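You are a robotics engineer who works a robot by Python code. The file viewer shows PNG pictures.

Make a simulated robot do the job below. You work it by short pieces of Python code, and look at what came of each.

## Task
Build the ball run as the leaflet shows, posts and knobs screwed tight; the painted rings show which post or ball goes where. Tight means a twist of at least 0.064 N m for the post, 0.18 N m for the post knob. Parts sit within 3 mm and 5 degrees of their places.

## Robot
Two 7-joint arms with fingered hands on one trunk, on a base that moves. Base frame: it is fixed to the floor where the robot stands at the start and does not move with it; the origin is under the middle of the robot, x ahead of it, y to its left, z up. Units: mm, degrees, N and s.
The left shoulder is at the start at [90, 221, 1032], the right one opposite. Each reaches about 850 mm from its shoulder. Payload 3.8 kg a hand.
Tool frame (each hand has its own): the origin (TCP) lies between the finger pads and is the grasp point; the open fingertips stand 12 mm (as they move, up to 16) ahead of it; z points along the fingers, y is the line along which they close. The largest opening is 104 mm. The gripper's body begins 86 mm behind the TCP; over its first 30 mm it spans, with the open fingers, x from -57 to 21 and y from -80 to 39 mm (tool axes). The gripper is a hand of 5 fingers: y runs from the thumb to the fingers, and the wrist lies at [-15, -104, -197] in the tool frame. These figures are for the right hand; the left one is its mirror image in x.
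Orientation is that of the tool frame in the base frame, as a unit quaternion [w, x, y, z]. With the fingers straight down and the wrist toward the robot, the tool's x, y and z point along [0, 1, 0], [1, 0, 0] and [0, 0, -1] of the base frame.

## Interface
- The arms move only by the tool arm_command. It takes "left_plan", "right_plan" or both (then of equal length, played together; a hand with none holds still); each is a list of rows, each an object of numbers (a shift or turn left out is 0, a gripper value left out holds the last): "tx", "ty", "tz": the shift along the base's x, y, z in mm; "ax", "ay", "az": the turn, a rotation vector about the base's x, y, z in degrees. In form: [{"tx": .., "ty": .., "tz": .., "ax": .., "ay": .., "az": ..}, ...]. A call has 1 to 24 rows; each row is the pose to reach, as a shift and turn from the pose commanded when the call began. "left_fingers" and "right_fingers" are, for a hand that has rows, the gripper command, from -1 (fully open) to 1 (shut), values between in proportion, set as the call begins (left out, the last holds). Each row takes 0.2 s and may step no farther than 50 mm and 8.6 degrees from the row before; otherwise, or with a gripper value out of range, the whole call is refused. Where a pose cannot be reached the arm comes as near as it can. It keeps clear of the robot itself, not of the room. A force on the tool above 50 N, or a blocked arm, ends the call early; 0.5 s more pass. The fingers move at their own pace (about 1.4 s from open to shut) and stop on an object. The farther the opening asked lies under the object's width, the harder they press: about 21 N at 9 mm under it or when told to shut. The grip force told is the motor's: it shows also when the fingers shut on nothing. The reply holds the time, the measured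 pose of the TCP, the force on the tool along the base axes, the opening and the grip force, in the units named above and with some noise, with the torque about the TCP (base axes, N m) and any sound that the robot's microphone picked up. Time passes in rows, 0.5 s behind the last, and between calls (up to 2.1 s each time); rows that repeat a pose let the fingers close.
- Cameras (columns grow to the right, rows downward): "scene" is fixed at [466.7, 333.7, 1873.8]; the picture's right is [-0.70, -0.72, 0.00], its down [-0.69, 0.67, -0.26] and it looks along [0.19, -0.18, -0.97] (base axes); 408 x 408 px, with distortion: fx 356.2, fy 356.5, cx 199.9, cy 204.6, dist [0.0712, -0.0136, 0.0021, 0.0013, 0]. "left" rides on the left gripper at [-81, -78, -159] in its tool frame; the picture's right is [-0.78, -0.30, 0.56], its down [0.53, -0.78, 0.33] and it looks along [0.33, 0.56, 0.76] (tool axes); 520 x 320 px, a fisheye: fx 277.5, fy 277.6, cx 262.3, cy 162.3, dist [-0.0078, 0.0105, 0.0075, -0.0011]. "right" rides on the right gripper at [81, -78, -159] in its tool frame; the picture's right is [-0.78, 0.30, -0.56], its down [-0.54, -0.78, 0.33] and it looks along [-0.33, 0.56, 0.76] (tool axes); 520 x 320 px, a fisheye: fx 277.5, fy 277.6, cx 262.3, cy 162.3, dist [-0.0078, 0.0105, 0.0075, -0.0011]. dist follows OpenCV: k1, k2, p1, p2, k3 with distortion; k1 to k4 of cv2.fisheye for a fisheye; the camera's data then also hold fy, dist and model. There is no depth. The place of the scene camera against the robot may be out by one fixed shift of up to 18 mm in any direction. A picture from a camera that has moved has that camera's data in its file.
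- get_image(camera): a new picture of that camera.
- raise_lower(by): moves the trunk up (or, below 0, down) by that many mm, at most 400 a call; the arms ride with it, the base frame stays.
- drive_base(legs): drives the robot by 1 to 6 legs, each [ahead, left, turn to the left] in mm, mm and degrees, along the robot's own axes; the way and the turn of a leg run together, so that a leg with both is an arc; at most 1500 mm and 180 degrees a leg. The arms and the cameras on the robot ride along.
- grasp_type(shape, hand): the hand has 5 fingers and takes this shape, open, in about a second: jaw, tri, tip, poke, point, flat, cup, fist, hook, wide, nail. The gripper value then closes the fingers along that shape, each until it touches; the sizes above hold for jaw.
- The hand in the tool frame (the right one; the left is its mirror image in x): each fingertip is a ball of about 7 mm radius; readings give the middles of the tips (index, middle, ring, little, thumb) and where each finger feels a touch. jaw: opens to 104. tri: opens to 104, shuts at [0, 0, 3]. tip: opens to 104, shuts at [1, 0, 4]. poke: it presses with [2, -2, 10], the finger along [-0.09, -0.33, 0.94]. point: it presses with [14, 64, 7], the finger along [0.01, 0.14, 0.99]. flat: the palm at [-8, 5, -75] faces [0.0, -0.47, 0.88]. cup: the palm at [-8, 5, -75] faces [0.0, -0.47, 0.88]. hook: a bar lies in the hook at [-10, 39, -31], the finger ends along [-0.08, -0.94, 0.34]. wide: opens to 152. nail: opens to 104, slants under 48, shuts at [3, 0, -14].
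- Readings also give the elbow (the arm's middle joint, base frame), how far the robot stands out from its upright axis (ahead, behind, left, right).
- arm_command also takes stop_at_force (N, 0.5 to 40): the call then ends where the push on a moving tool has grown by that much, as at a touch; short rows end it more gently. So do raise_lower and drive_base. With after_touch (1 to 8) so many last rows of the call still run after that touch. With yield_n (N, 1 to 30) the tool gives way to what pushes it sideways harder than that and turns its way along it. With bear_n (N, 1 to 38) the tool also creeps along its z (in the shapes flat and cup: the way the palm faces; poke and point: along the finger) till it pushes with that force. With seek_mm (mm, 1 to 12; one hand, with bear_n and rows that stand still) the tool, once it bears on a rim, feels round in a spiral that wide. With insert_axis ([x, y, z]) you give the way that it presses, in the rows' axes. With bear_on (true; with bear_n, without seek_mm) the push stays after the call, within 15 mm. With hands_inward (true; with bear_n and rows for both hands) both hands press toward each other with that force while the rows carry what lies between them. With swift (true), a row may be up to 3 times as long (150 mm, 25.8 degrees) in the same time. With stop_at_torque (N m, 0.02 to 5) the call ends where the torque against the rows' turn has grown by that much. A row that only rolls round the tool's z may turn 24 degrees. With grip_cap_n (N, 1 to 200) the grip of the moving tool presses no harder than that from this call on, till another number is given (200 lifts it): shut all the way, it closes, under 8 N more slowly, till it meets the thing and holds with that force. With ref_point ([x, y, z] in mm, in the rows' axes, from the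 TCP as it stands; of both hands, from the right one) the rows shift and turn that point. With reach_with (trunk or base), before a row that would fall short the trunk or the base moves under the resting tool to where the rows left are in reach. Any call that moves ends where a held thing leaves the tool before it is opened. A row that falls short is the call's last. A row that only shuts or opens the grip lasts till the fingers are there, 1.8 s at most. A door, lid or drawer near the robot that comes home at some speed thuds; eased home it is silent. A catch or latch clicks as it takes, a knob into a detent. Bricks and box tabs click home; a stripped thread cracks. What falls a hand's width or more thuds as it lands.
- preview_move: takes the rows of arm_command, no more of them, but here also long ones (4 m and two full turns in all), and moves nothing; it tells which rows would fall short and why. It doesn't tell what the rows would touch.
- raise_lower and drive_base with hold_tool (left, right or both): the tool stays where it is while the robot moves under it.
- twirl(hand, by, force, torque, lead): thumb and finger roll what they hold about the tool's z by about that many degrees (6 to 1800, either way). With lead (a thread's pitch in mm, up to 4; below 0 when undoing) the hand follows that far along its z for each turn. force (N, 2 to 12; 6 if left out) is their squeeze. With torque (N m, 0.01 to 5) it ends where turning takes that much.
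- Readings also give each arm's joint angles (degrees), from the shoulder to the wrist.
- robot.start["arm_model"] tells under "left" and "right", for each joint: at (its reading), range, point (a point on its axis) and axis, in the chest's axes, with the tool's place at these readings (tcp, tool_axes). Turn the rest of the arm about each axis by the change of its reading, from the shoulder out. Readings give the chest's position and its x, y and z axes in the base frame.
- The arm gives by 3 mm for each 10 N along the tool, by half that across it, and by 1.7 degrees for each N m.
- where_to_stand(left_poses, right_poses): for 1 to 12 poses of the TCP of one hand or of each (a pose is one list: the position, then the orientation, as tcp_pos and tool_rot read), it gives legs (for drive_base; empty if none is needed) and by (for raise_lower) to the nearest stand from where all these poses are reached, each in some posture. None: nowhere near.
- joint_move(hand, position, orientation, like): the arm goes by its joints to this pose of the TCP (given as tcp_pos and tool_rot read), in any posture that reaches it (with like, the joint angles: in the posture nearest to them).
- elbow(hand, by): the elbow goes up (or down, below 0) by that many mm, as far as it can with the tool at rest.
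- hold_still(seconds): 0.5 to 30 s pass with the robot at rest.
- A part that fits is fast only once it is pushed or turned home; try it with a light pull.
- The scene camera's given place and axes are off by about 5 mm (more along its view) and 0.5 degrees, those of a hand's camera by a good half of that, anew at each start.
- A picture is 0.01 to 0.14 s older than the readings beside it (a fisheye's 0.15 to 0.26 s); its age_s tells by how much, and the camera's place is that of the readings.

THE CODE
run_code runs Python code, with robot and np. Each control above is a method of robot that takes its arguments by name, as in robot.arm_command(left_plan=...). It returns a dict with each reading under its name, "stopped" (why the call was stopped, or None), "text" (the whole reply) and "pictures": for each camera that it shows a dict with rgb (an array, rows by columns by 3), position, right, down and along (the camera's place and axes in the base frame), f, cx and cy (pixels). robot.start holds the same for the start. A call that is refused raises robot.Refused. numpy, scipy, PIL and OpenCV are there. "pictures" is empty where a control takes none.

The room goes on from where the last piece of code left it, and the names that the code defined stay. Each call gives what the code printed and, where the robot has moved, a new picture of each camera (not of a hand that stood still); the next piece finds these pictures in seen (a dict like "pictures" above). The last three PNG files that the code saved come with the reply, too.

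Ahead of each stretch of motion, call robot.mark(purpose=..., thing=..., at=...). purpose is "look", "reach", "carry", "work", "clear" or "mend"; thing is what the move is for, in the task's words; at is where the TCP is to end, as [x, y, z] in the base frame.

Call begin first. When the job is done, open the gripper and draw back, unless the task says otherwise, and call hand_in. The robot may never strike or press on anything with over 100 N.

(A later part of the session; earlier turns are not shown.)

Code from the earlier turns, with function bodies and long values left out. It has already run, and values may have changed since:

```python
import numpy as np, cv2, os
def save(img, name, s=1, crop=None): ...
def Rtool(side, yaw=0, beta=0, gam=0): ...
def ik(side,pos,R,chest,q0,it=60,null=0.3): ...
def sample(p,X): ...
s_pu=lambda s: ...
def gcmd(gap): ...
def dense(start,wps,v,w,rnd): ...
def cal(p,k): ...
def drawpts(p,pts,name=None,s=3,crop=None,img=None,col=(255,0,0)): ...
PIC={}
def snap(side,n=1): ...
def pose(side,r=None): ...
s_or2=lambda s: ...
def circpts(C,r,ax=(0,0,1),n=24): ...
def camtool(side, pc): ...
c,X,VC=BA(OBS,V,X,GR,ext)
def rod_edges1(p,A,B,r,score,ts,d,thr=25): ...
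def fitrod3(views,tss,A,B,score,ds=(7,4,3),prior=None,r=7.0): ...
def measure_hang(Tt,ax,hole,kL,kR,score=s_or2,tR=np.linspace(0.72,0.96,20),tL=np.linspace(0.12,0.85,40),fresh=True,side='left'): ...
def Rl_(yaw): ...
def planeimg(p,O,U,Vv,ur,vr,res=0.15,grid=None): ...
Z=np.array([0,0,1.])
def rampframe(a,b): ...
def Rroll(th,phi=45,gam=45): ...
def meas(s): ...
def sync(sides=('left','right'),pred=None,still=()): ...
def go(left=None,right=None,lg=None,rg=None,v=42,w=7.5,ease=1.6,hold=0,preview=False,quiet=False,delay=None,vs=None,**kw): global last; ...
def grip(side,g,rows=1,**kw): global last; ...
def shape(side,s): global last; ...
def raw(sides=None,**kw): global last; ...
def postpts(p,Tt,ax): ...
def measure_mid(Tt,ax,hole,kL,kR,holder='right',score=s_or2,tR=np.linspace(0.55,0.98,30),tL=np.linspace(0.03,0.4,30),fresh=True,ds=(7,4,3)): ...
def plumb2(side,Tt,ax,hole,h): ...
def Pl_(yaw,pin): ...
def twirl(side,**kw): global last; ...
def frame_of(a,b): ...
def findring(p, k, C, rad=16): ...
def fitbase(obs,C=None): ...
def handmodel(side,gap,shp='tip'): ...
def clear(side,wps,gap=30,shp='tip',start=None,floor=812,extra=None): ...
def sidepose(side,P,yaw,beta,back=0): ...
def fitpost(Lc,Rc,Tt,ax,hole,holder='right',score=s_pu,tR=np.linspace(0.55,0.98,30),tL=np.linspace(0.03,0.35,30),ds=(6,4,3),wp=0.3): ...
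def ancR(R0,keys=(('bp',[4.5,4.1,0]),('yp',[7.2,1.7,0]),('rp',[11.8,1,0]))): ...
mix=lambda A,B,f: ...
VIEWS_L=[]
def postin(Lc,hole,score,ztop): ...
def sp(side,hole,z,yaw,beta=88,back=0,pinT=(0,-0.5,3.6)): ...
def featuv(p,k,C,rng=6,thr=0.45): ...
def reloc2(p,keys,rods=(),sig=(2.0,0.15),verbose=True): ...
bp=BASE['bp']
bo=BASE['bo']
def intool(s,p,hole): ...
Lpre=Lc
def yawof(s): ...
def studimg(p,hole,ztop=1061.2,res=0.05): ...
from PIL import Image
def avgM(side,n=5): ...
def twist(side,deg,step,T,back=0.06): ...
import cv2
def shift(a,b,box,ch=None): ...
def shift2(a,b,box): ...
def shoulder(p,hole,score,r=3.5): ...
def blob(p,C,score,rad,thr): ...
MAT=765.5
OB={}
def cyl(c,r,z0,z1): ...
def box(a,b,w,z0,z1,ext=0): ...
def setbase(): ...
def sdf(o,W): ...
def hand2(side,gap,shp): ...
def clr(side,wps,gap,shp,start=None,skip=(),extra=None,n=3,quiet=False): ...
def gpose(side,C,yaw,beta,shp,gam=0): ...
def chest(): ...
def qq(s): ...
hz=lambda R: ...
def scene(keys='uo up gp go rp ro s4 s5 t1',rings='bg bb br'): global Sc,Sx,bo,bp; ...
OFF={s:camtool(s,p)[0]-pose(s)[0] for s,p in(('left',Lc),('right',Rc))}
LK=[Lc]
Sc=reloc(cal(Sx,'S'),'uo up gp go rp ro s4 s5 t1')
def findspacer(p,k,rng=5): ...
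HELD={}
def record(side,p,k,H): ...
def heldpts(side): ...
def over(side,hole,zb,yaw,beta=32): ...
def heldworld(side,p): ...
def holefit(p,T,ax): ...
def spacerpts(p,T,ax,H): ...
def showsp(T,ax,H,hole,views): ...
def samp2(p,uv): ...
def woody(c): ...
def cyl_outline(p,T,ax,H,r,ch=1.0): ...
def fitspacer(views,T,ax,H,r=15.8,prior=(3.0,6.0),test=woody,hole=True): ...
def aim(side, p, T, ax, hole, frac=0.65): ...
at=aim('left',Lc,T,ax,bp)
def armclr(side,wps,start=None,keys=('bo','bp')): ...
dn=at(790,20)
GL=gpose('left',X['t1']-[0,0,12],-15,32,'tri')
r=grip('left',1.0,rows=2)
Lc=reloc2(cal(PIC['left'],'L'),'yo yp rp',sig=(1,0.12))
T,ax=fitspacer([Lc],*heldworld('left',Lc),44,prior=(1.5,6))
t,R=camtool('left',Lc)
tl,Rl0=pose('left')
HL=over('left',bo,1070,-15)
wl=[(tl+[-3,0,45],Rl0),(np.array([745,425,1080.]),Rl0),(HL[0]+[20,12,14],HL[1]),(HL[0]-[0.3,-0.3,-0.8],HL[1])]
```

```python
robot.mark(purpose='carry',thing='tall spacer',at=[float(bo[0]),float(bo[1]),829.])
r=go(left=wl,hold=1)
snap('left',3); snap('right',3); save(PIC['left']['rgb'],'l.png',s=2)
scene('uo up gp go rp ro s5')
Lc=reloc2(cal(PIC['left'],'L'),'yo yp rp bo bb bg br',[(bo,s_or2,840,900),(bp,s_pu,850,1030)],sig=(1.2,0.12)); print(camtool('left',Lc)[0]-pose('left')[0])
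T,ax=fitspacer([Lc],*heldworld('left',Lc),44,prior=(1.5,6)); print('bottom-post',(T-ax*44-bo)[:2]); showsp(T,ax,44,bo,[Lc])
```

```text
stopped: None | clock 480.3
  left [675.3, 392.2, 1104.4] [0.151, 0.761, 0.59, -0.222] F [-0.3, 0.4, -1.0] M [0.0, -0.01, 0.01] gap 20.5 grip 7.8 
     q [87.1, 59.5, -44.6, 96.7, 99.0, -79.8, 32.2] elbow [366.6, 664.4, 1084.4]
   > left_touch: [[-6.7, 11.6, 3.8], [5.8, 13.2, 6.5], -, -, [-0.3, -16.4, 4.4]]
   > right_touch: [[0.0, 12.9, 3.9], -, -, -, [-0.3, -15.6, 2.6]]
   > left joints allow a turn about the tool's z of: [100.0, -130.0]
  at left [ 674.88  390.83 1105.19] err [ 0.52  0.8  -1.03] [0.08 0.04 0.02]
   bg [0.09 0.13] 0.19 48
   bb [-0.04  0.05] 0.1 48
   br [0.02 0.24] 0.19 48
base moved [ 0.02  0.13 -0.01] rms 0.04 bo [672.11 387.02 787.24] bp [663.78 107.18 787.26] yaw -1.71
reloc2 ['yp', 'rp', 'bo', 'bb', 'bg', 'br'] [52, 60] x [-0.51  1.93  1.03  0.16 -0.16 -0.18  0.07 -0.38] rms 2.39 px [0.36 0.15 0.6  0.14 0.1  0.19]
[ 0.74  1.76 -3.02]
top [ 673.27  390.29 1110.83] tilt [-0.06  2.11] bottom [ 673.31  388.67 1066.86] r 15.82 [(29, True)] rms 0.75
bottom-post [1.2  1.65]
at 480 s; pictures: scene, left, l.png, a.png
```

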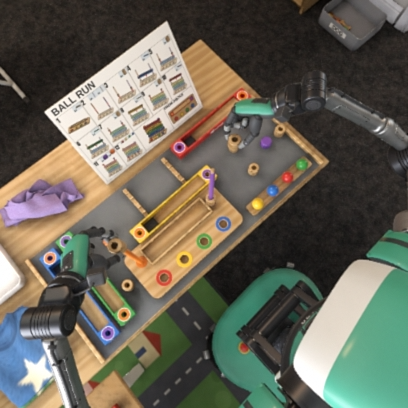

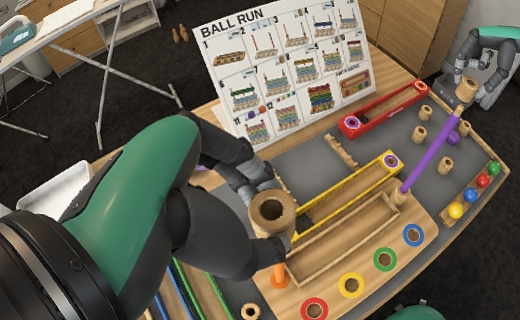

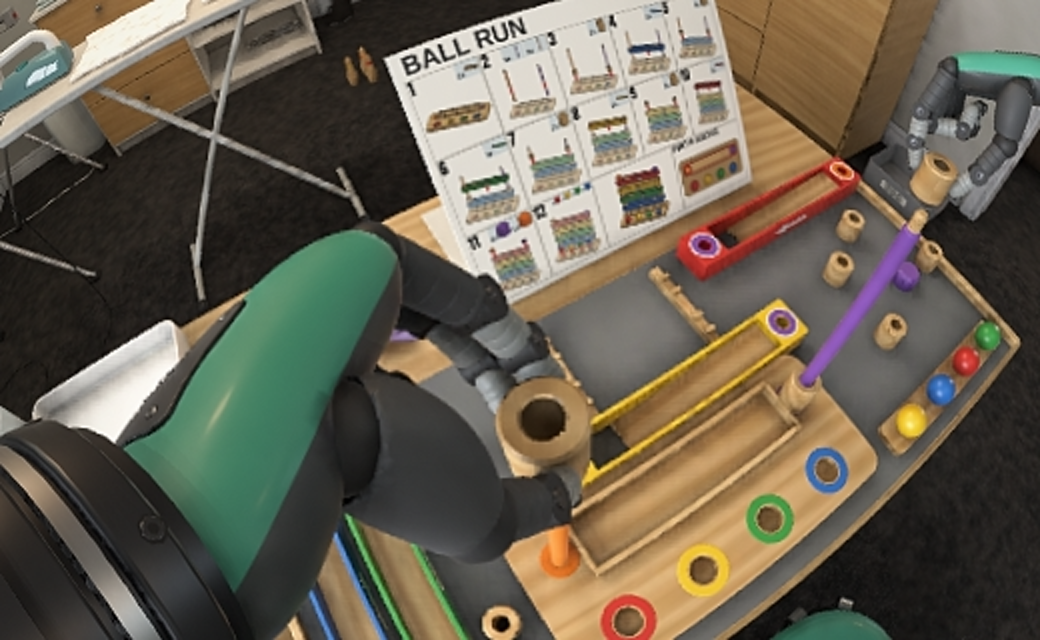

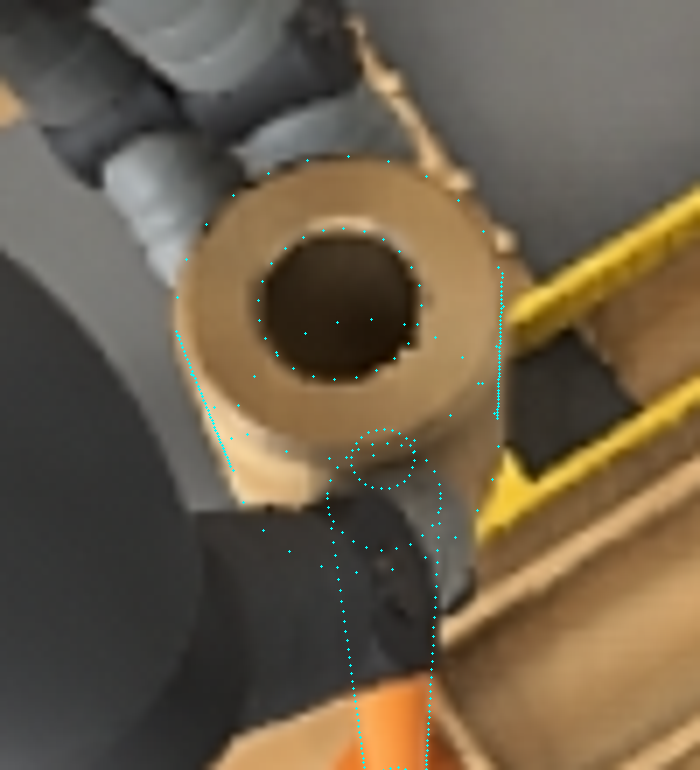

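```python
Lc=reloc2(cal(PIC['left'],'L'),'yp rp ro bb bg br by t3',[(bp,s_pu,850,1030)],sig=(1.2,0.12)); print(camtool('left',Lc)[0]-pose('left')[0])
T,ax=fitspacer([Lc],*heldworld('left',Lc),44,prior=(1.5,6)); print('bottom-post',(T-ax*44-bo)[:2])
def thread(side,p,T,ax,hole,zseat,v=30,drop=2.5):
    H=HELD[side]['H']; at=aim(side,p,T,ax,hole,frac=0.7); zb=(T-ax*H)[2]
    r=go(**{side:[at(min(zb-1,1064),H),at(1046,H),at(1030,H-8)]},v=5,ease=1.0,stop_at_force=3.5)
    if r['stopped']: return None
    if zseat+drop<1000: r=go(**{side:[at(1005,H/2),at(zseat+drop,H/2)]},v=v,hold=1)
    else: r=go(**{side:[at(zseat+drop,H/2)]},v=v,hold=1)
    return at
if np.linalg.norm((T-ax*44-bo)[:2])<4:
    at=thread('left',Lc,T,ax,bo,787.3)
    snap('left',2); save(PIC['left']['rgb'],'l.png',s=2)
```

```text
reloc2 ['yp', 'rp', 'ro', 'bb', 'bg', 'br', 'by', 't3'] [60] x [-1.04  0.1   0.38 -0.   -0.13 -0.08 -0.37] rms 0.64 px [0.3  0.08 0.02 0.13 0.12 0.12 0.48 0.16]
[ 1.56  1.73 -1.67]
top [ 674.1   390.26 1112.21] tilt [0.03 2.03] bottom [ 674.07  388.7  1068.23] r 15.83 [(29, True)] rms 0.75
bottom-post [1.96 1.68]
stopped: None | clock 482.5
  left [673.7, 388.5, 1068.2] [0.142, 0.763, 0.593, -0.215] F [1.1, 1.1, 0.3] M [0.0, -0.02, -0.02] gap 21.8 grip 6.0 
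     q [82.6, 61.5, -45.4, 100.6, 97.1, -76.0, 31.9] elbow [357.9, 669.7, 1071.2]
   > left_touch: [[-8.0, 12.3, 3.6], [5.6, 13.2, 7.7], -, -, [-1.7, -17.0, 3.6]]
   > right_touch: [[-0.1, 13.9, 3.3], -, -, -, [-0.4, -16.1, 2.9]]
   > left joints allow a turn about the tool's z of: [110.0, -130.0]
  at left [ 672.89  388.61 1067.45] err [-0.02  0.4   0.41] [0.04 0.03 0.02]
stopped: None | clock 485.4
  left [674.0, 388.9, 827.1] [0.142, 0.763, 0.593, -0.215] F [0.8, 0.9, -0.9] M [0.01, 0.01, 0.01] gap 20.9 grip 7.8 
     q [56.5, 64.8, -55.0, 101.8, 89.7, -45.7, 19.8] elbow [316.7, 674.0, 1013.8]
   > left_touch: [[-7.7, 11.6, 4.0], [5.8, 11.4, 5.2], -, -, [-0.2, -18.5, 3.0]]
   > right_touch: [[0.7, 14.0, 3.4], -, -, -, [0.3, -16.6, 2.7]]
   > left joints allow a turn about the tool's z of: [120.0, -180.0]
  at left [673.37 388.26 827.31] err [0.47 0.21 0.46] [0.01 0.   0.03]
at 485 s; pictures: scene, left, l.png
```

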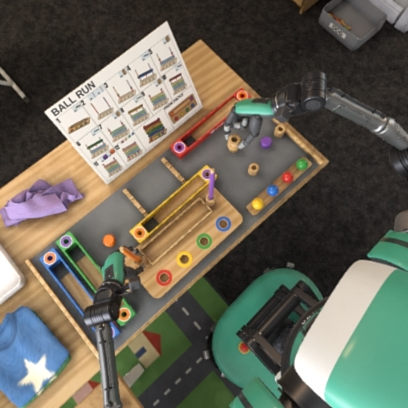

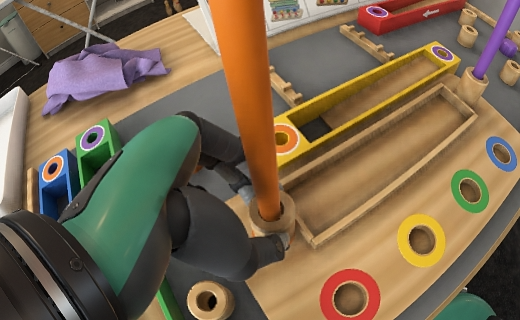

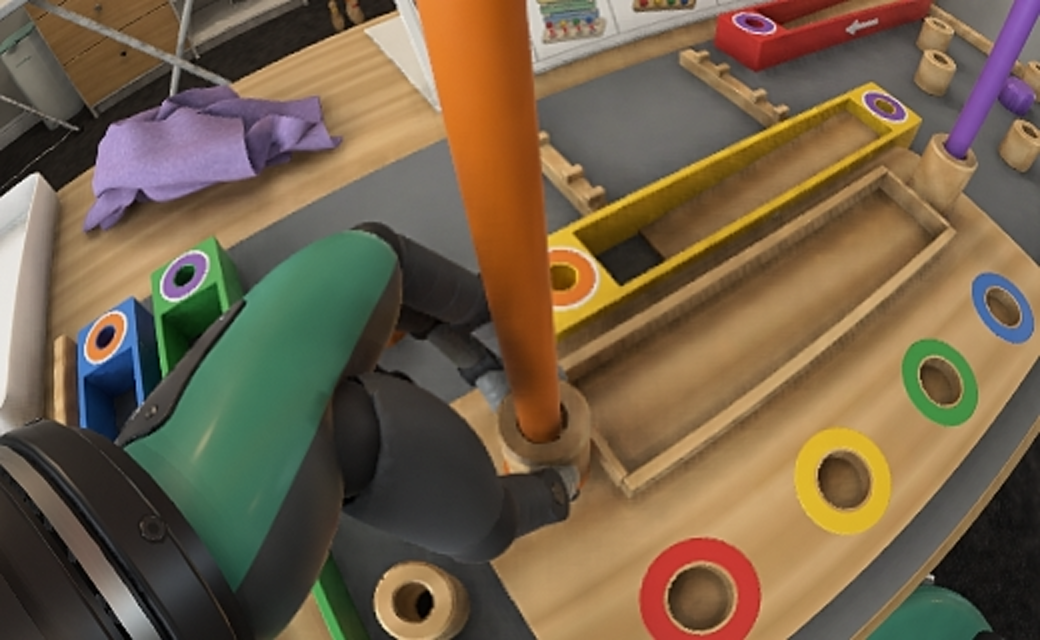

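```python
snap('left',6); Lc=reloc2(cal(PIC['left'],'L'),'uo gp yp rp t3 br by bg bb',sig=(1.5,0.15)); LK.append(Lc)
Lp=Lpre
u=(X['uo']-X['up']); u/=np.linalg.norm(u); v=np.array([-u[1],u[0],0])
def ramport(p,O,u,ur,vr,res=0.15,z=None):
    v=np.array([-u[1],u[0],0]); O=np.array(O,float); 
    if z is not None: O[2]=z
    a=np.arange(ur[1],ur[0],-res); b=np.arange(vr[1],vr[0],-res); im=np.clip(np.nan_to_num(sample(p,O+a[:,None,None]*u+b[None,:,None]*v)),0,255).astype(np.uint8).copy()
    for t in range(int(np.ceil(vr[0]/10))*10,int(vr[1])+1,10):
        x=int((vr[1]-t)/res); cv2.line(im,(x,0),(x,12),(0,255,255),1); cv2.putText(im,str(t),(x-10,26),0,0.4,(0,255,255),1)
        for y in range(40,im.shape[0],40): cv2.circle(im,(x,y),1,(0,255,255),-1)
    return im
a=ramport(Lc,X['uo'],u,(-70,30),(-100,70)); b=ramport(Lp,X['uo'],u,(-70,30),(-100,70))
Image.fromarray(np.vstack([a,b])).save('a.png')
print([ (X[k]-X['uo'])@v for k in('gp','go','t3')])
```

```text
reloc2 ['uo', 'gp', 'yp', 'rp', 't3', 'br', 'by', 'bg', 'bb'] [] x [-0.17  0.75  1.55 -0.06 -0.03  0.08] rms 0.73 px [0.07 0.03 0.22 0.16 0.13 0.21 0.3  0.22 0.25]
[np.float64(-64.00043170785415), np.float64(-63.65498803412199), np.float64(-120.18423260220374)]
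at 485 s; pictures: a.png
```

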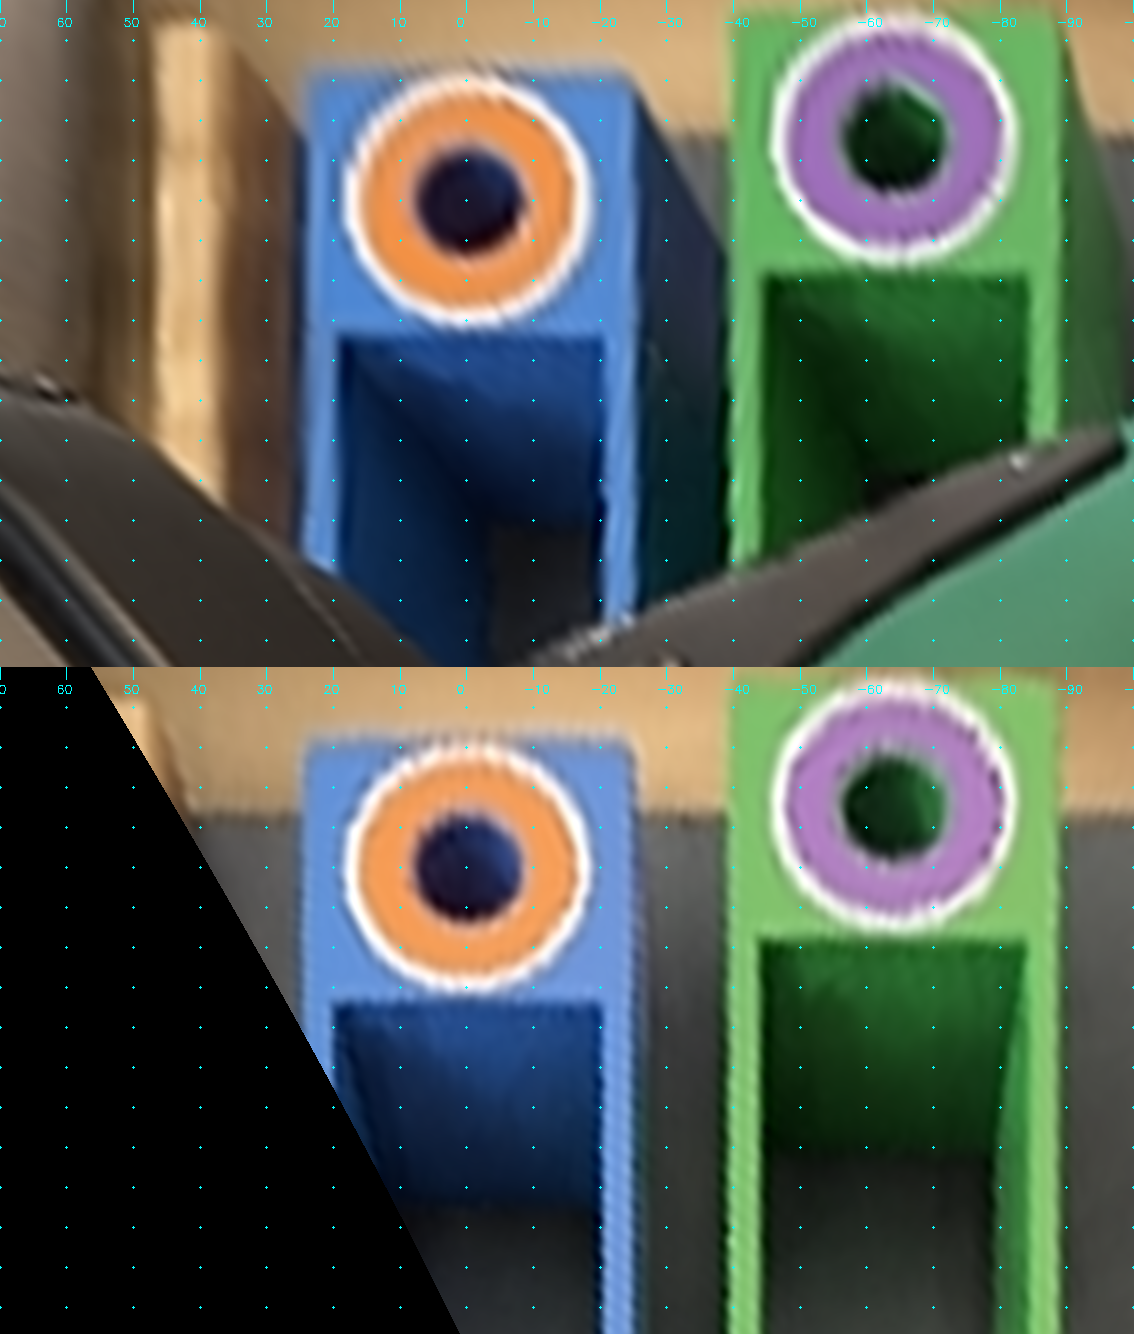

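```python
for k,(a,b) in dict(blue=('uo','up'),green=('go','gp'),yellow=('yo','yp'),red=('ro','rp')).items(): OB[k]=box(X[a],X[b],50,MAT,795.6,20)
ub=X['uo']-X['up']; ub/=np.linalg.norm(ub); vb=np.array([-ub[1],ub[0],0])
OB['rimL']=box(X['uo']+vb*56+ub*35,X['up']+vb*56-ub*70,10,MAT,784); OB['sp2']=cyl(bo,16,787,831.3)
ch=chest()
def bestik(side,P,R,seeds=None):
    seeds=seeds or [qq(side),[70,40,-50,70,90,-70,0],[100,20,-80,60,90,-80,100],[90,30,-60,60,120,-90,-80],[120,0,-100,50,60,-90,140]]
    o=[ik(side,P,R,ch,s,it=80) for s in seeds]; o.sort(key=lambda x:(round(x[1]),-x[2])); return o[0]
Cb=(X['uo']+X['up'])/2; Cg=(X['go']+X['gp'])/2; Cy=(X['yo']+X['yp'])/2; Cr=(X['ro']+X['rp'])/2; Cm_=(bo+bp)/2
for nm,side,C,z,yaws in (('blue','left',Cb,789,(-92,)),('green','left',Cg+[0,26,0],789,(80,88,96,104)),('top','left',Cm_,1095,(-2,178)),('low','left',Cm_,855,(-2,)),('top','right',Cm_,1095,(-2,178)),('yellow','right',Cy,789,(-2,)),('yellow','left',Cy,789,(-2,)),('red','right',Cr,789,(-2,178)),('mid','right',np.array([740,-70,0]),789,(-90,-70,90,110))):
    for yaw in yaws:
        for beta in ((0,-8) if nm=='blue' else (0,)):
            q,e,m,el=bestik(side,np.r_[C[:2],z],Rtool(side,yaw,beta)); print(nm,side,yaw,beta,q.round(),round(e,1),round(m),el.round())
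```

```text
blue left -92 0 [  84.   30.  -50.   11.   91.  -97. -114.] 0.7 9 [ 455.  539. 1050.]
blue left -92 -8 [ 84.  48. -81.  42. -56.  81.  71.] 0.0 34 [ 403.  614. 1050.]
green left 80 0 [ 87.  44. -90.  78.  49. -95. 116.] 0.0 20 [ 420.  596. 1054.]
green left 88 0 [ 89.  41. -93.  73.  54. -97. 122.] 0.0 18 [ 431.  584. 1060.]
green left 96 0 [ 91.  38. -95.  68.  58. -99. 128.] 0.0 16 [ 441.  570. 1064.]
green left 104 0 [  92.   35.  -97.   62.   63. -101.  132.] 0.0 14 [ 450.  556. 1067.]
top left -2 0 [124.  35. -86. 102.  79. -87.  65.] 0.0 28 [ 431.  556. 1212.]
top left 178 0 [ 120.   -6.  -83.   19.  112. -115. -144.] 172.5 0 [ 467.  354. 1206.]
low left -2 0 [ 86.  38. -83. 111.  43. -80.  73.] 0.0 33 [ 438.  570. 1048.]
top right -2 0 [128.  14. -90.  88.  80. -89.  76.] 0.0 26 [ 458.  -71. 1235.]
top right 178 0 [ 120.  -20.  -77.    9.  116. -115. -131.] 116.5 0 [ 446.   97. 1198.]
yellow right -2 0 [ 79.  20. -82.  86.  35. -75.  71.] 0.0 40 [ 464. -101. 1002.]
yellow left -2 0 [ 78.  21. -80.  86.  35. -72.  67.] 0.0 43 [ 459.  492. 1002.]
red right -2 0 [ 78.  37. -69.  59.  55. -53.  28.] 0.0 57 [ 434. -180. 1016.]
red right 178 0 [  95.   18.  -85.   26.   89. -114. -163.] 167.9 1 [ 485.  -88. 1078.]
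mid right -90 0 [  94.   30. -100.   70.   61. -101.  131.] 0.0 14 [ 464. -149. 1066.]
mid right -70 0 [ 89.  38. -93.  82.  49. -96. 117.] 0.0 19 [ 442. -184. 1051.]
mid right 90 0 [ 86.  41. -84.  50. -59.  77.  92.] 0.0 38 [ 432. -197. 1044.]
mid right 110 0 [  83.   25.  -62.   26.   99.  -98. -111.] 0.0 17 [ 466. -127. 1032.]
at 485 s; pictures: none, as the robot has not moved
```

```python
yawb=np.degrees(np.arctan2(-vb[1],-vb[0])); Rb_=Rtool('left',yawb,-7); print(yawb)
Cg_=Cb-ub*4.0
def gb(v,z): return np.r_[(Cg_+vb*v)[:2],z]-Rb_@np.array([0,0,3.5])
t,R=pose('left')
wl=[(t+[8,42,28],R),(np.array([708,530,872.]),Rtool('left',-65,8)),(gb(2.7,818),Rb_)]
clr('left',wl,55,'tri',n=4); armclr('left',wl)
for v_,z_ in((2.7,796),(4.0,792),(7.5,785.5)): clr('left',[],55,'tri',start=(gb(v_,z_),Rb_),n=4)
r=go(left=wl+[(gb(7.5,785.5),Rb_)],preview=True)
```

```text
-92.39885383716805
left sp2 10 @0.00 [0, -34, 3] | blue 15 @1.00 [-8, 34, 4] | green 15 @1.00 [-8, 34, 4] | bo 17 @0.00 [2, 15, -80]
left forearm 104 bo 0.0 joint margin 23 ik err 0.0
left blue -1 @0.00 [-8, 34, 4] | green -0 @0.00 [-8, 34, 4] | rimL 11 @0.00 [0, -34, 3] | mat 22 @0.00 [-8, 34, 4]
left blue -2 @0.00 [-8, 34, 4] | green -2 @0.00 [-10, 38, -5] | rimL 8 @0.00 [0, -34, 3] | mat 18 @0.00 [-8, 34, 4]
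left blue -5 @0.00 [-8, 34, 4] | green -1 @0.00 [-8, 41, -14] | rimL 2 @0.00 [0, -34, 3] | mat 11 @0.00 [-8, 34, 4]
16 rows; every row is in reach
at 485 s; pictures: scene
```

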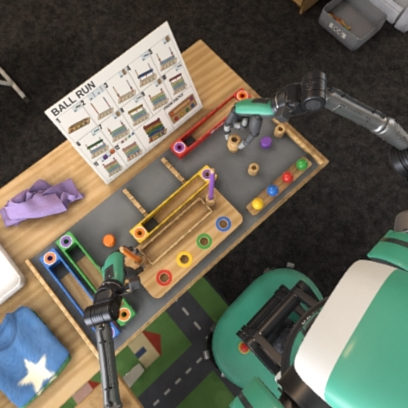

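```python
robot.mark(purpose='reach',thing='blue ramp',at=[float(x) for x in gb(7.5,785.5)])
r=go(left=wl,lg=gcmd(55),delay={'left':2},hold=1,grip_cap_n=15)
snap('left',3); Lc=reloc2(cal(PIC['left'],'L'),'uo up gp go t3 br yo',sig=(1.5,0.15)); OFF['left']=camtool('left',Lc)[0]-pose('left')[0]; print(OFF['left'],r['left_fingertips'])
def ramppts(O,P_,H=30):
    u=O-P_; u/=np.linalg.norm(u); v=np.cross(Z,u); v/=np.linalg.norm(v); n=np.cross(u,v); C=(O+P_)/2
    L=[C+u*a+v*b for a in np.linspace(-160,160,41) for b in(-25,25)]+[C+u*a+v*b for a in(-160,-120,120,160) for b in np.linspace(-25,25,8)]
    return np.vstack([L,circpts(O,7.75,n),circpts(P_,7.75,n),circpts(O,18,n),circpts(P_,18,n)])
drawpts(Lc,np.vstack([ramppts(X['uo'],X['up']),ramppts(X['go'],X['gp'])]),'a.png',3,col=(0,255,255))
```

```text
stopped: None | clock 491.3
  left [722.5, 578.9, 822.2] [0.0, 0.998, -0.02, 0.061] F [-0.1, 0.9, 0.4] M [0.0, -0.01, 0.0] gap 54.2 grip 0.1 
     q [73.1, 47.3, -49.2, 46.8, 101.2, -91.4, -101.5] elbow [402.6, 620.6, 1021.8]
   > right_touch: [[0.5, 13.7, 4.0], -, -, -, [0.7, -16.5, 2.5]]
   > left joints allow a turn about the tool's z of: [30.0, -270.0]
  at left [722.94 580.05 821.49] err [-0.53 -0.51  0.01] [0.06 0.01 0.05]
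reloc2 ['uo', 'up', 'go', 't3', 'yo'] [] x [ 0.45 -2.05 -0.48 -0.05 -0.06  0.07] rms 0.8 px [0.2  0.03 0.23 0.29 0.23]
[-2.16 -1.24  0.27] [[-9.2, 33.9, 3.7], [7.6, 34.1, 4.2], [25.5, -7.2, -54.5], [35.7, -9.4, -61.5], [-0.6, -35.8, 3.2]]
at 491 s; pictures: scene, left, a.png
```

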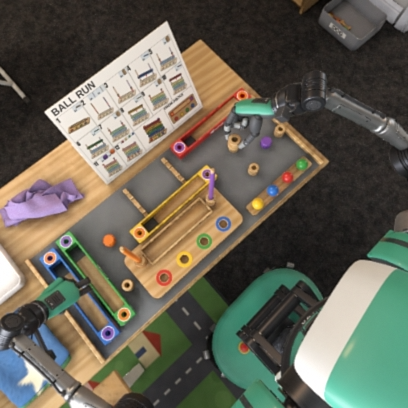

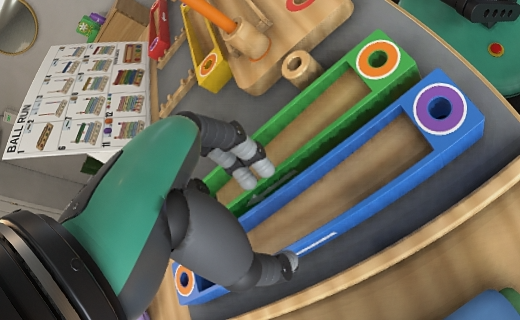

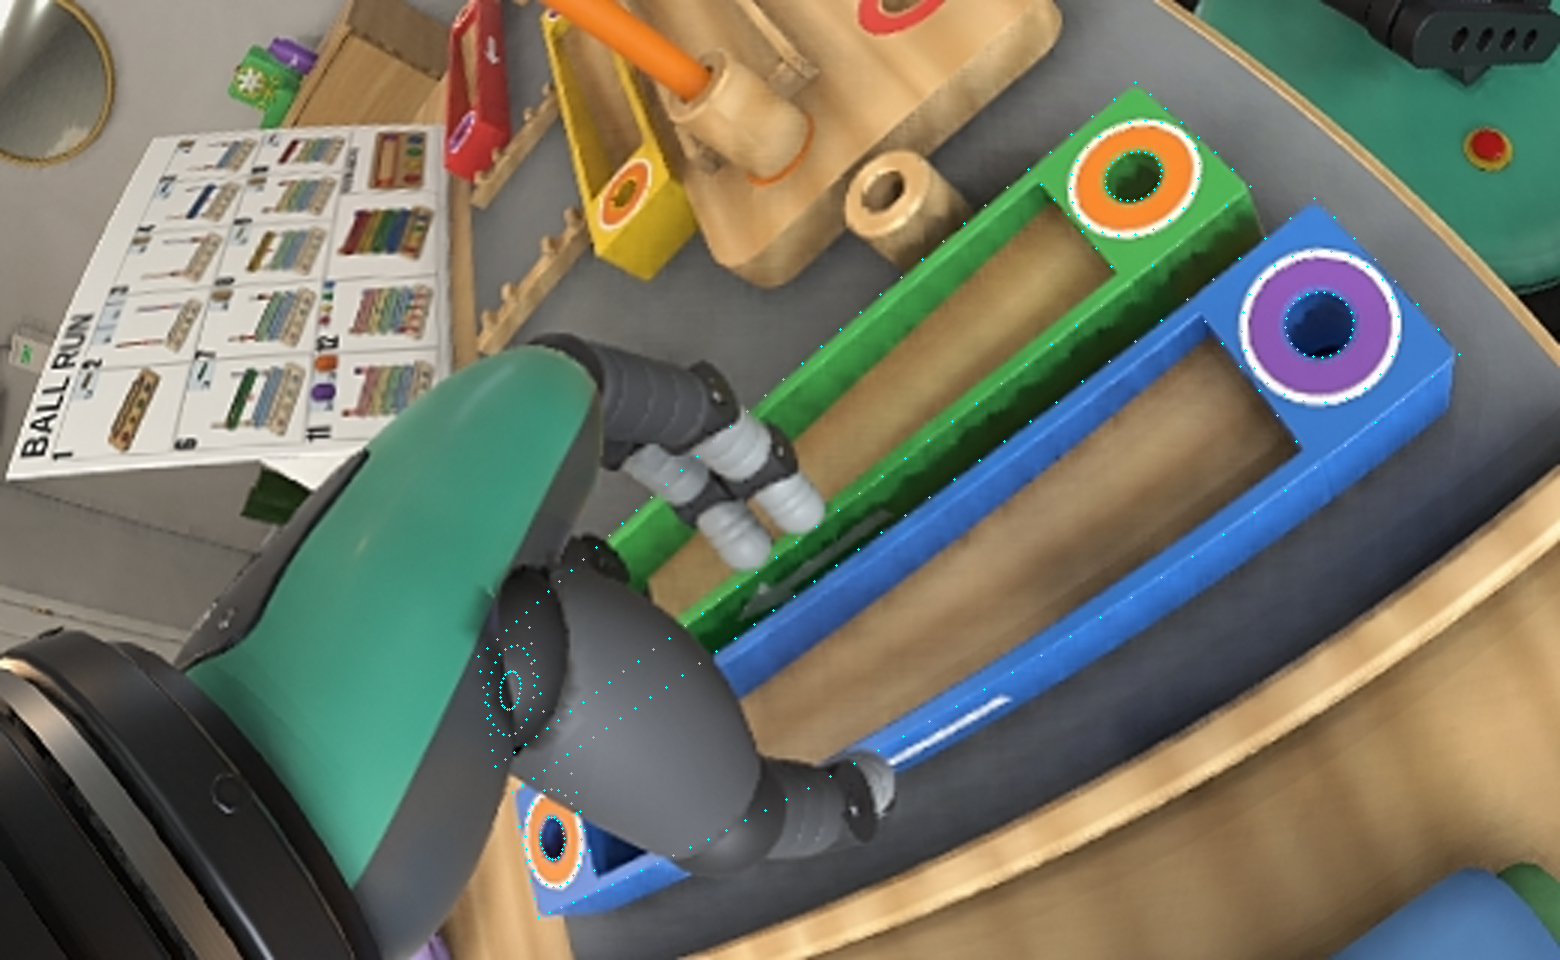

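```python
o=OFF['left']
r=go(left=[(gb(2.1,799)-o,Rb_),(gb(3.2,793)-o,Rb_),(gb(7.0,785.5)-o,Rb_)],v=5,ease=1.0,stop_at_force=6)
if not r['stopped']:
    r=grip('left',1.0,rows=2)
snap('left',3); Lc=reloc2(cal(PIC['left'],'L'),'t3 yo br',sig=(1.2,0.12)); print(camtool('left',Lc)[0]-pose('left')[0])
drawpts(Lc,np.vstack([ramppts(X['uo']+vb*7,X['up']+vb*7),ramppts(X['go'],X['gp'])]),'a.png',3,col=(0,255,255))
```

```text
stopped: stopped in row 7 (left hand): the force on the tool changed by as much as was asked; the commanded pose now lies on the row's line, as far along as the tool got | clock 493.3
  left [724.5, 581.3, 799.6] [0.002, 0.998, -0.02, 0.061] F [0.5, 1.8, 1.1] M [-0.08, -0.01, 0.07] gap 54.0 grip 0.1 
     q [72.4, 45.0, -48.9, 42.4, 100.2, -90.4, -104.7] elbow [406.4, 610.8, 1015.8]
   > left_touch: [-, [8.0, 43.3, 4.5], -, -, -]
   > right_touch: [[-0.2, 13.7, 3.9], -, -, -, [0.9, -16.0, 3.2]]
   > left joints allow a turn about the tool's z of: [20.0, -260.0]
   > stopped in row 7 (left hand): the force on the tool changed by as much as was asked; the commanded pose now lies on the row's line, as far along as the tool got
  at left [724.19 581.59 800.23] err [-1.62 -4.52 11.52] [-0.1  -0.04  0.13]
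reloc2 ['t3', 'yo'] [] x [-0.17  0.88  0.6   0.02 -0.02  0.06] rms 0.44 px [0.12 0.13]
[ 0.73  0.36 -0.05]
at 493 s; pictures: scene, left, a.png
```

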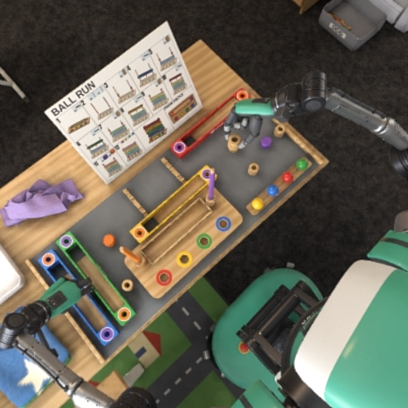

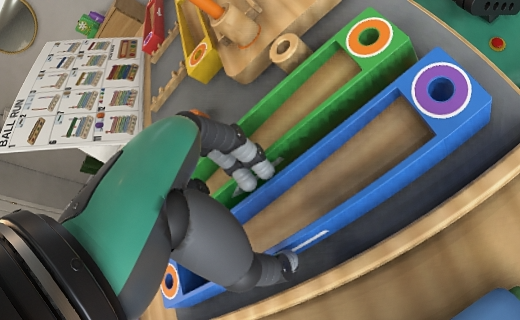

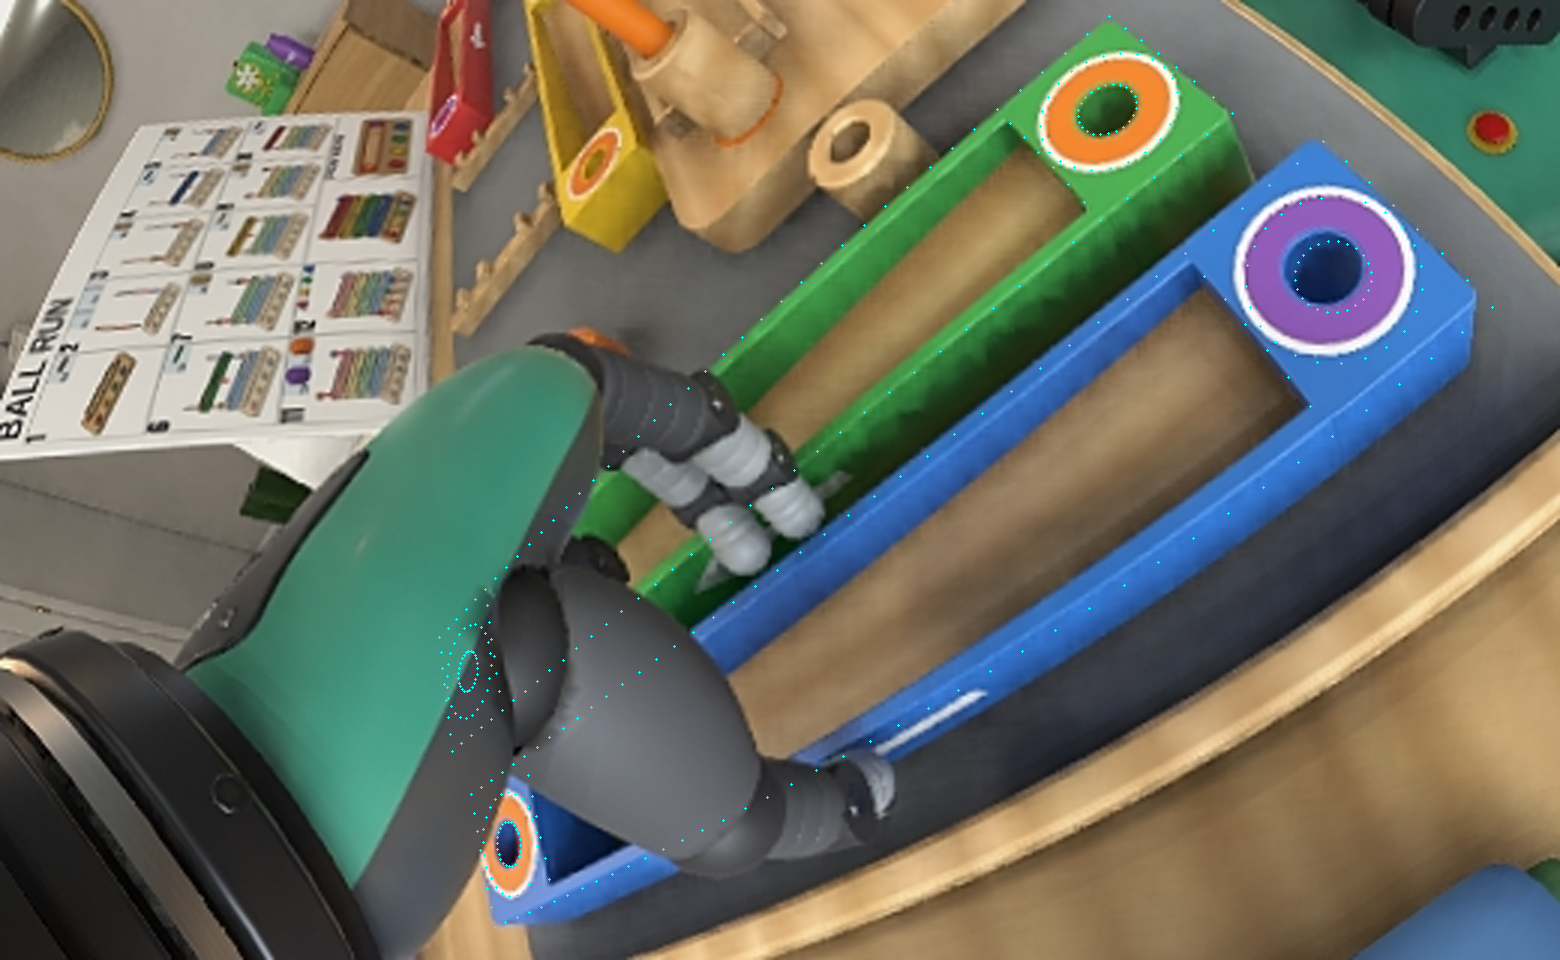

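```python
o=camtool('left',Lc)[0]-pose('left')[0]
r=go(left=[(gb(6.8,795.5)-o,Rb_),(gb(8.6,787.5)-o,Rb_)],v=4,ease=1.0,stop_at_force=5)
if pose('left')[0][2]<794.5:
    r=grip('left',1.0,rows=2)
snap('left',3); Lc=reloc2(cal(PIC['left'],'L'),'t3 yo br',sig=(1.2,0.12)); print(camtool('left',Lc)[0]-pose('left')[0])
drawpts(Lc,np.vstack([ramppts(X['uo']+vb*8.6,X['up']+vb*8.6),ramppts(X['go'],X['gp'])]),'a.png',3,col=(0,255,255))
```

```text
stopped: stopped in row 4 (left hand): the force on the tool changed by as much as was asked; the commanded pose now lies on the row's line, as far along as the tool got | clock 494.7
  left [724.2, 583.5, 798.5] [0.003, 0.998, -0.022, 0.062] F [-0.8, 2.2, 3.2] M [-0.11, -0.02, 0.01] gap 55.0 grip 0.1 
     q [72.5, 44.7, -48.7, 41.2, 100.1, -90.9, -105.7] elbow [403.4, 610.1, 1014.7]
   > left_touch: [-, [7.4, 46.3, 2.1], -, -, -]
   > right_touch: [[0.4, 14.7, 4.3], -, -, -, [1.9, -16.0, 3.3]]
   > left joints allow a turn about the tool's z of: [20.0, -260.0]
   > stopped in row 4 (left hand): the force on the tool changed by as much as was asked; the commanded pose now lies on the row's line, as far along as the tool got
  at left [723.66 584.33 798.11] err [ 0.68 -1.76  7.09] [-0.23 -0.08 -0.13]
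reloc2 ['t3', 'yo'] [] x [-0.25  0.43 -0.53  0.03 -0.08  0.01] rms 0.36 px [0.05 0.1 ]
[-0.01  0.94  0.34]
at 495 s; pictures: scene, a.png
```

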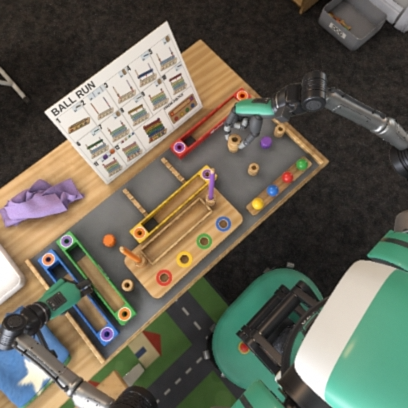

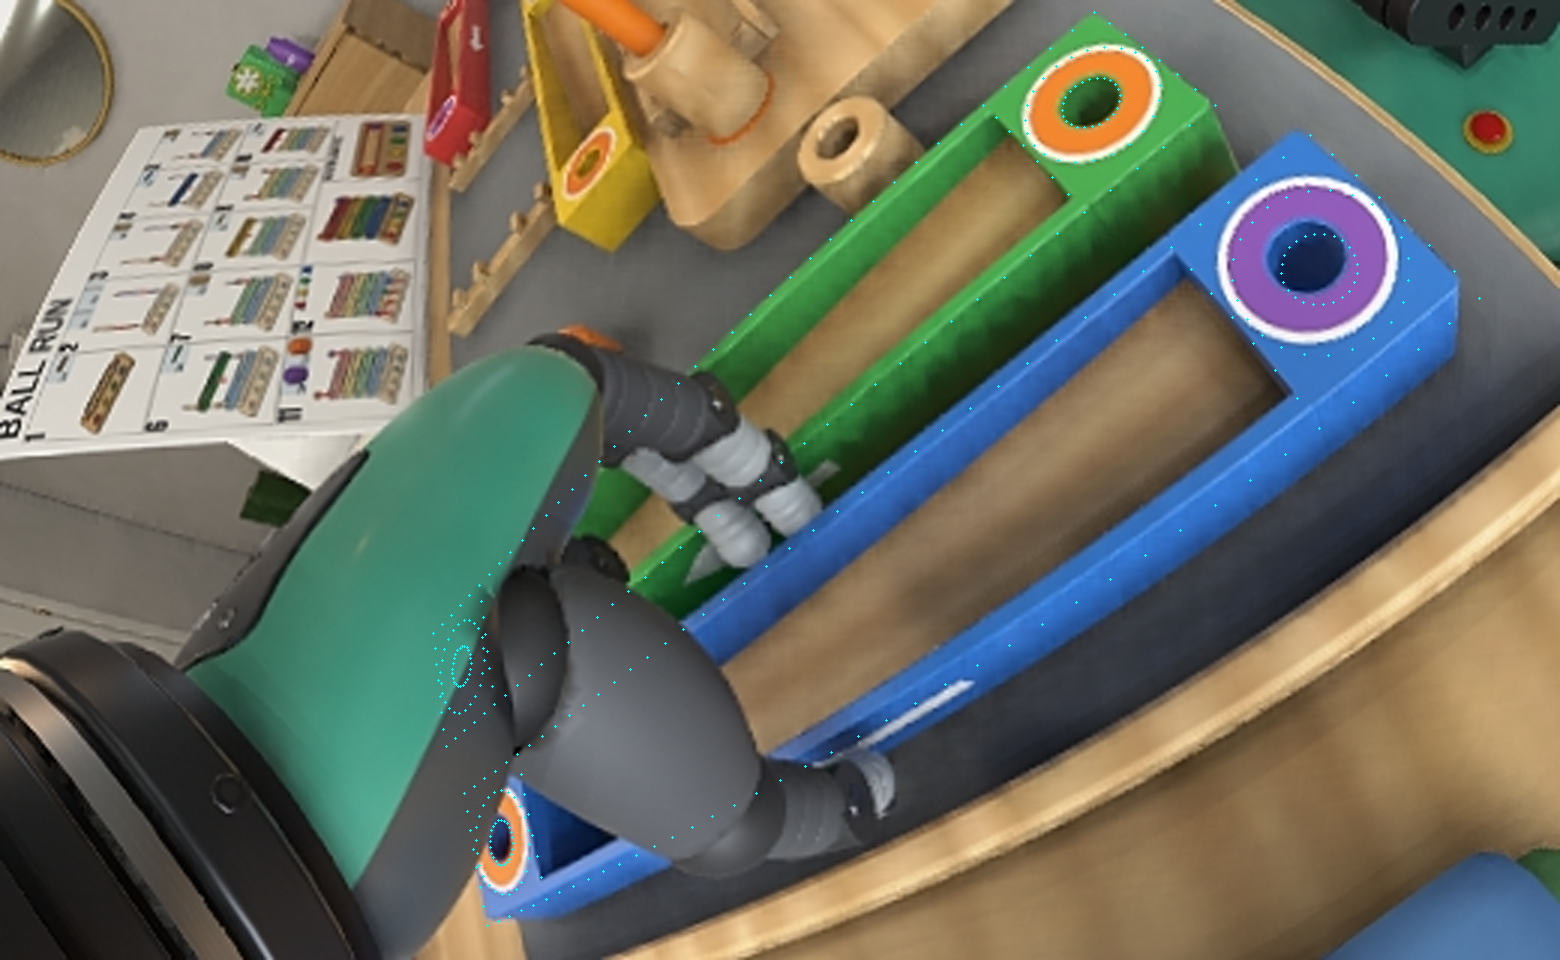

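```python
o=camtool('left',Lc)[0]-pose('left')[0]
r=go(left=[(gb(11.8,794.5)-o,Rb_),(gb(12.3,789.0)-o,Rb_)],lg=gcmd(51),v=3,ease=1.0,stop_at_force=5)
if pose('left')[0][2]<794.5:
    r=grip('left',1.0,rows=2)
snap('left',3); Lc=reloc2(cal(PIC['left'],'L'),'t3 yo br',sig=(1.2,0.12)); print(camtool('left',Lc)[0]-pose('left')[0])
drawpts(Lc,np.vstack([ramppts(X['uo']+vb*12,X['up']+vb*12),ramppts(X['go'],X['gp'])]),'a.png',3,col=(0,255,255))
```

```text
stopped: stopped in row 5 (left hand): the force on the tool changed by as much as was asked; the commanded pose now lies on the row's line, as far along as the tool got | clock 496.4
  left [725.2, 587.7, 793.9] [0.0, 0.998, -0.021, 0.063] F [-0.5, -0.2, 1.3] M [-0.01, 0.0, 0.05] gap 50.2 grip 0.1 
     q [72.6, 44.3, -48.7, 39.9, 99.4, -90.8, -106.7] elbow [410.4, 609.0, 1016.7]
   > left_touch: [[-8.0, 26.2, 3.7], [7.7, 50.8, -2.1], -, -, -]
   > right_touch: [[0.3, 14.2, 4.8], -, -, -, [0.6, -16.0, 2.4]]
   > left joints allow a turn about the tool's z of: [20.0, -260.0]
   > stopped in row 5 (left hand): the force on the tool changed by as much as was asked; the commanded pose now lies on the row's line, as far along as the tool got
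  at left [724.55 588.39 794.03] err [ 0.67 -0.83  1.9 ] [ 0.19 -0.15 -0.01]
stopped: None | clock 497.7
  left [725.1, 588.2, 793.7] [-0.003, 0.998, -0.022, 0.061] F [0.0, -0.9, 0.1] M [0.01, -0.02, 0.03] gap 44.3 grip 14.6 
     q [72.6, 44.4, -48.7, 40.2, 99.3, -90.7, -106.6] elbow [407.5, 610.2, 1012.4]
   > left_mean force: [0.21, -0.39, 0.07]
   > left_touch: [[-9.0, 24.8, 4.2], [8.3, 25.5, 3.9], -, -, [0.2, -25.1, 2.7]]
   > right_mean force: [-0.01, 0.07, -0.12]
   > right_touch: [[0.2, 14.3, 3.8], -, -, -, [1.1, -15.9, 2.9]]
   > left joints allow a turn about the tool's z of: [20.0, -260.0]
   tips [[-7.7, 29.5, 3.6], [8.5, 30.8, 4.3], [24.3, -7.7, -62.2], [36.6, -7.0, -67.6], [0.4, -29.9, 2.7]]
reloc2 ['t3', 'yo'] [] x [-0.   -0.07 -1.1   0.05 -0.09 -0.01] rms 0.48 px [0.09 0.14]
[-1.06  1.07  0.31]
at 498 s; pictures: scene, left, a.png
```

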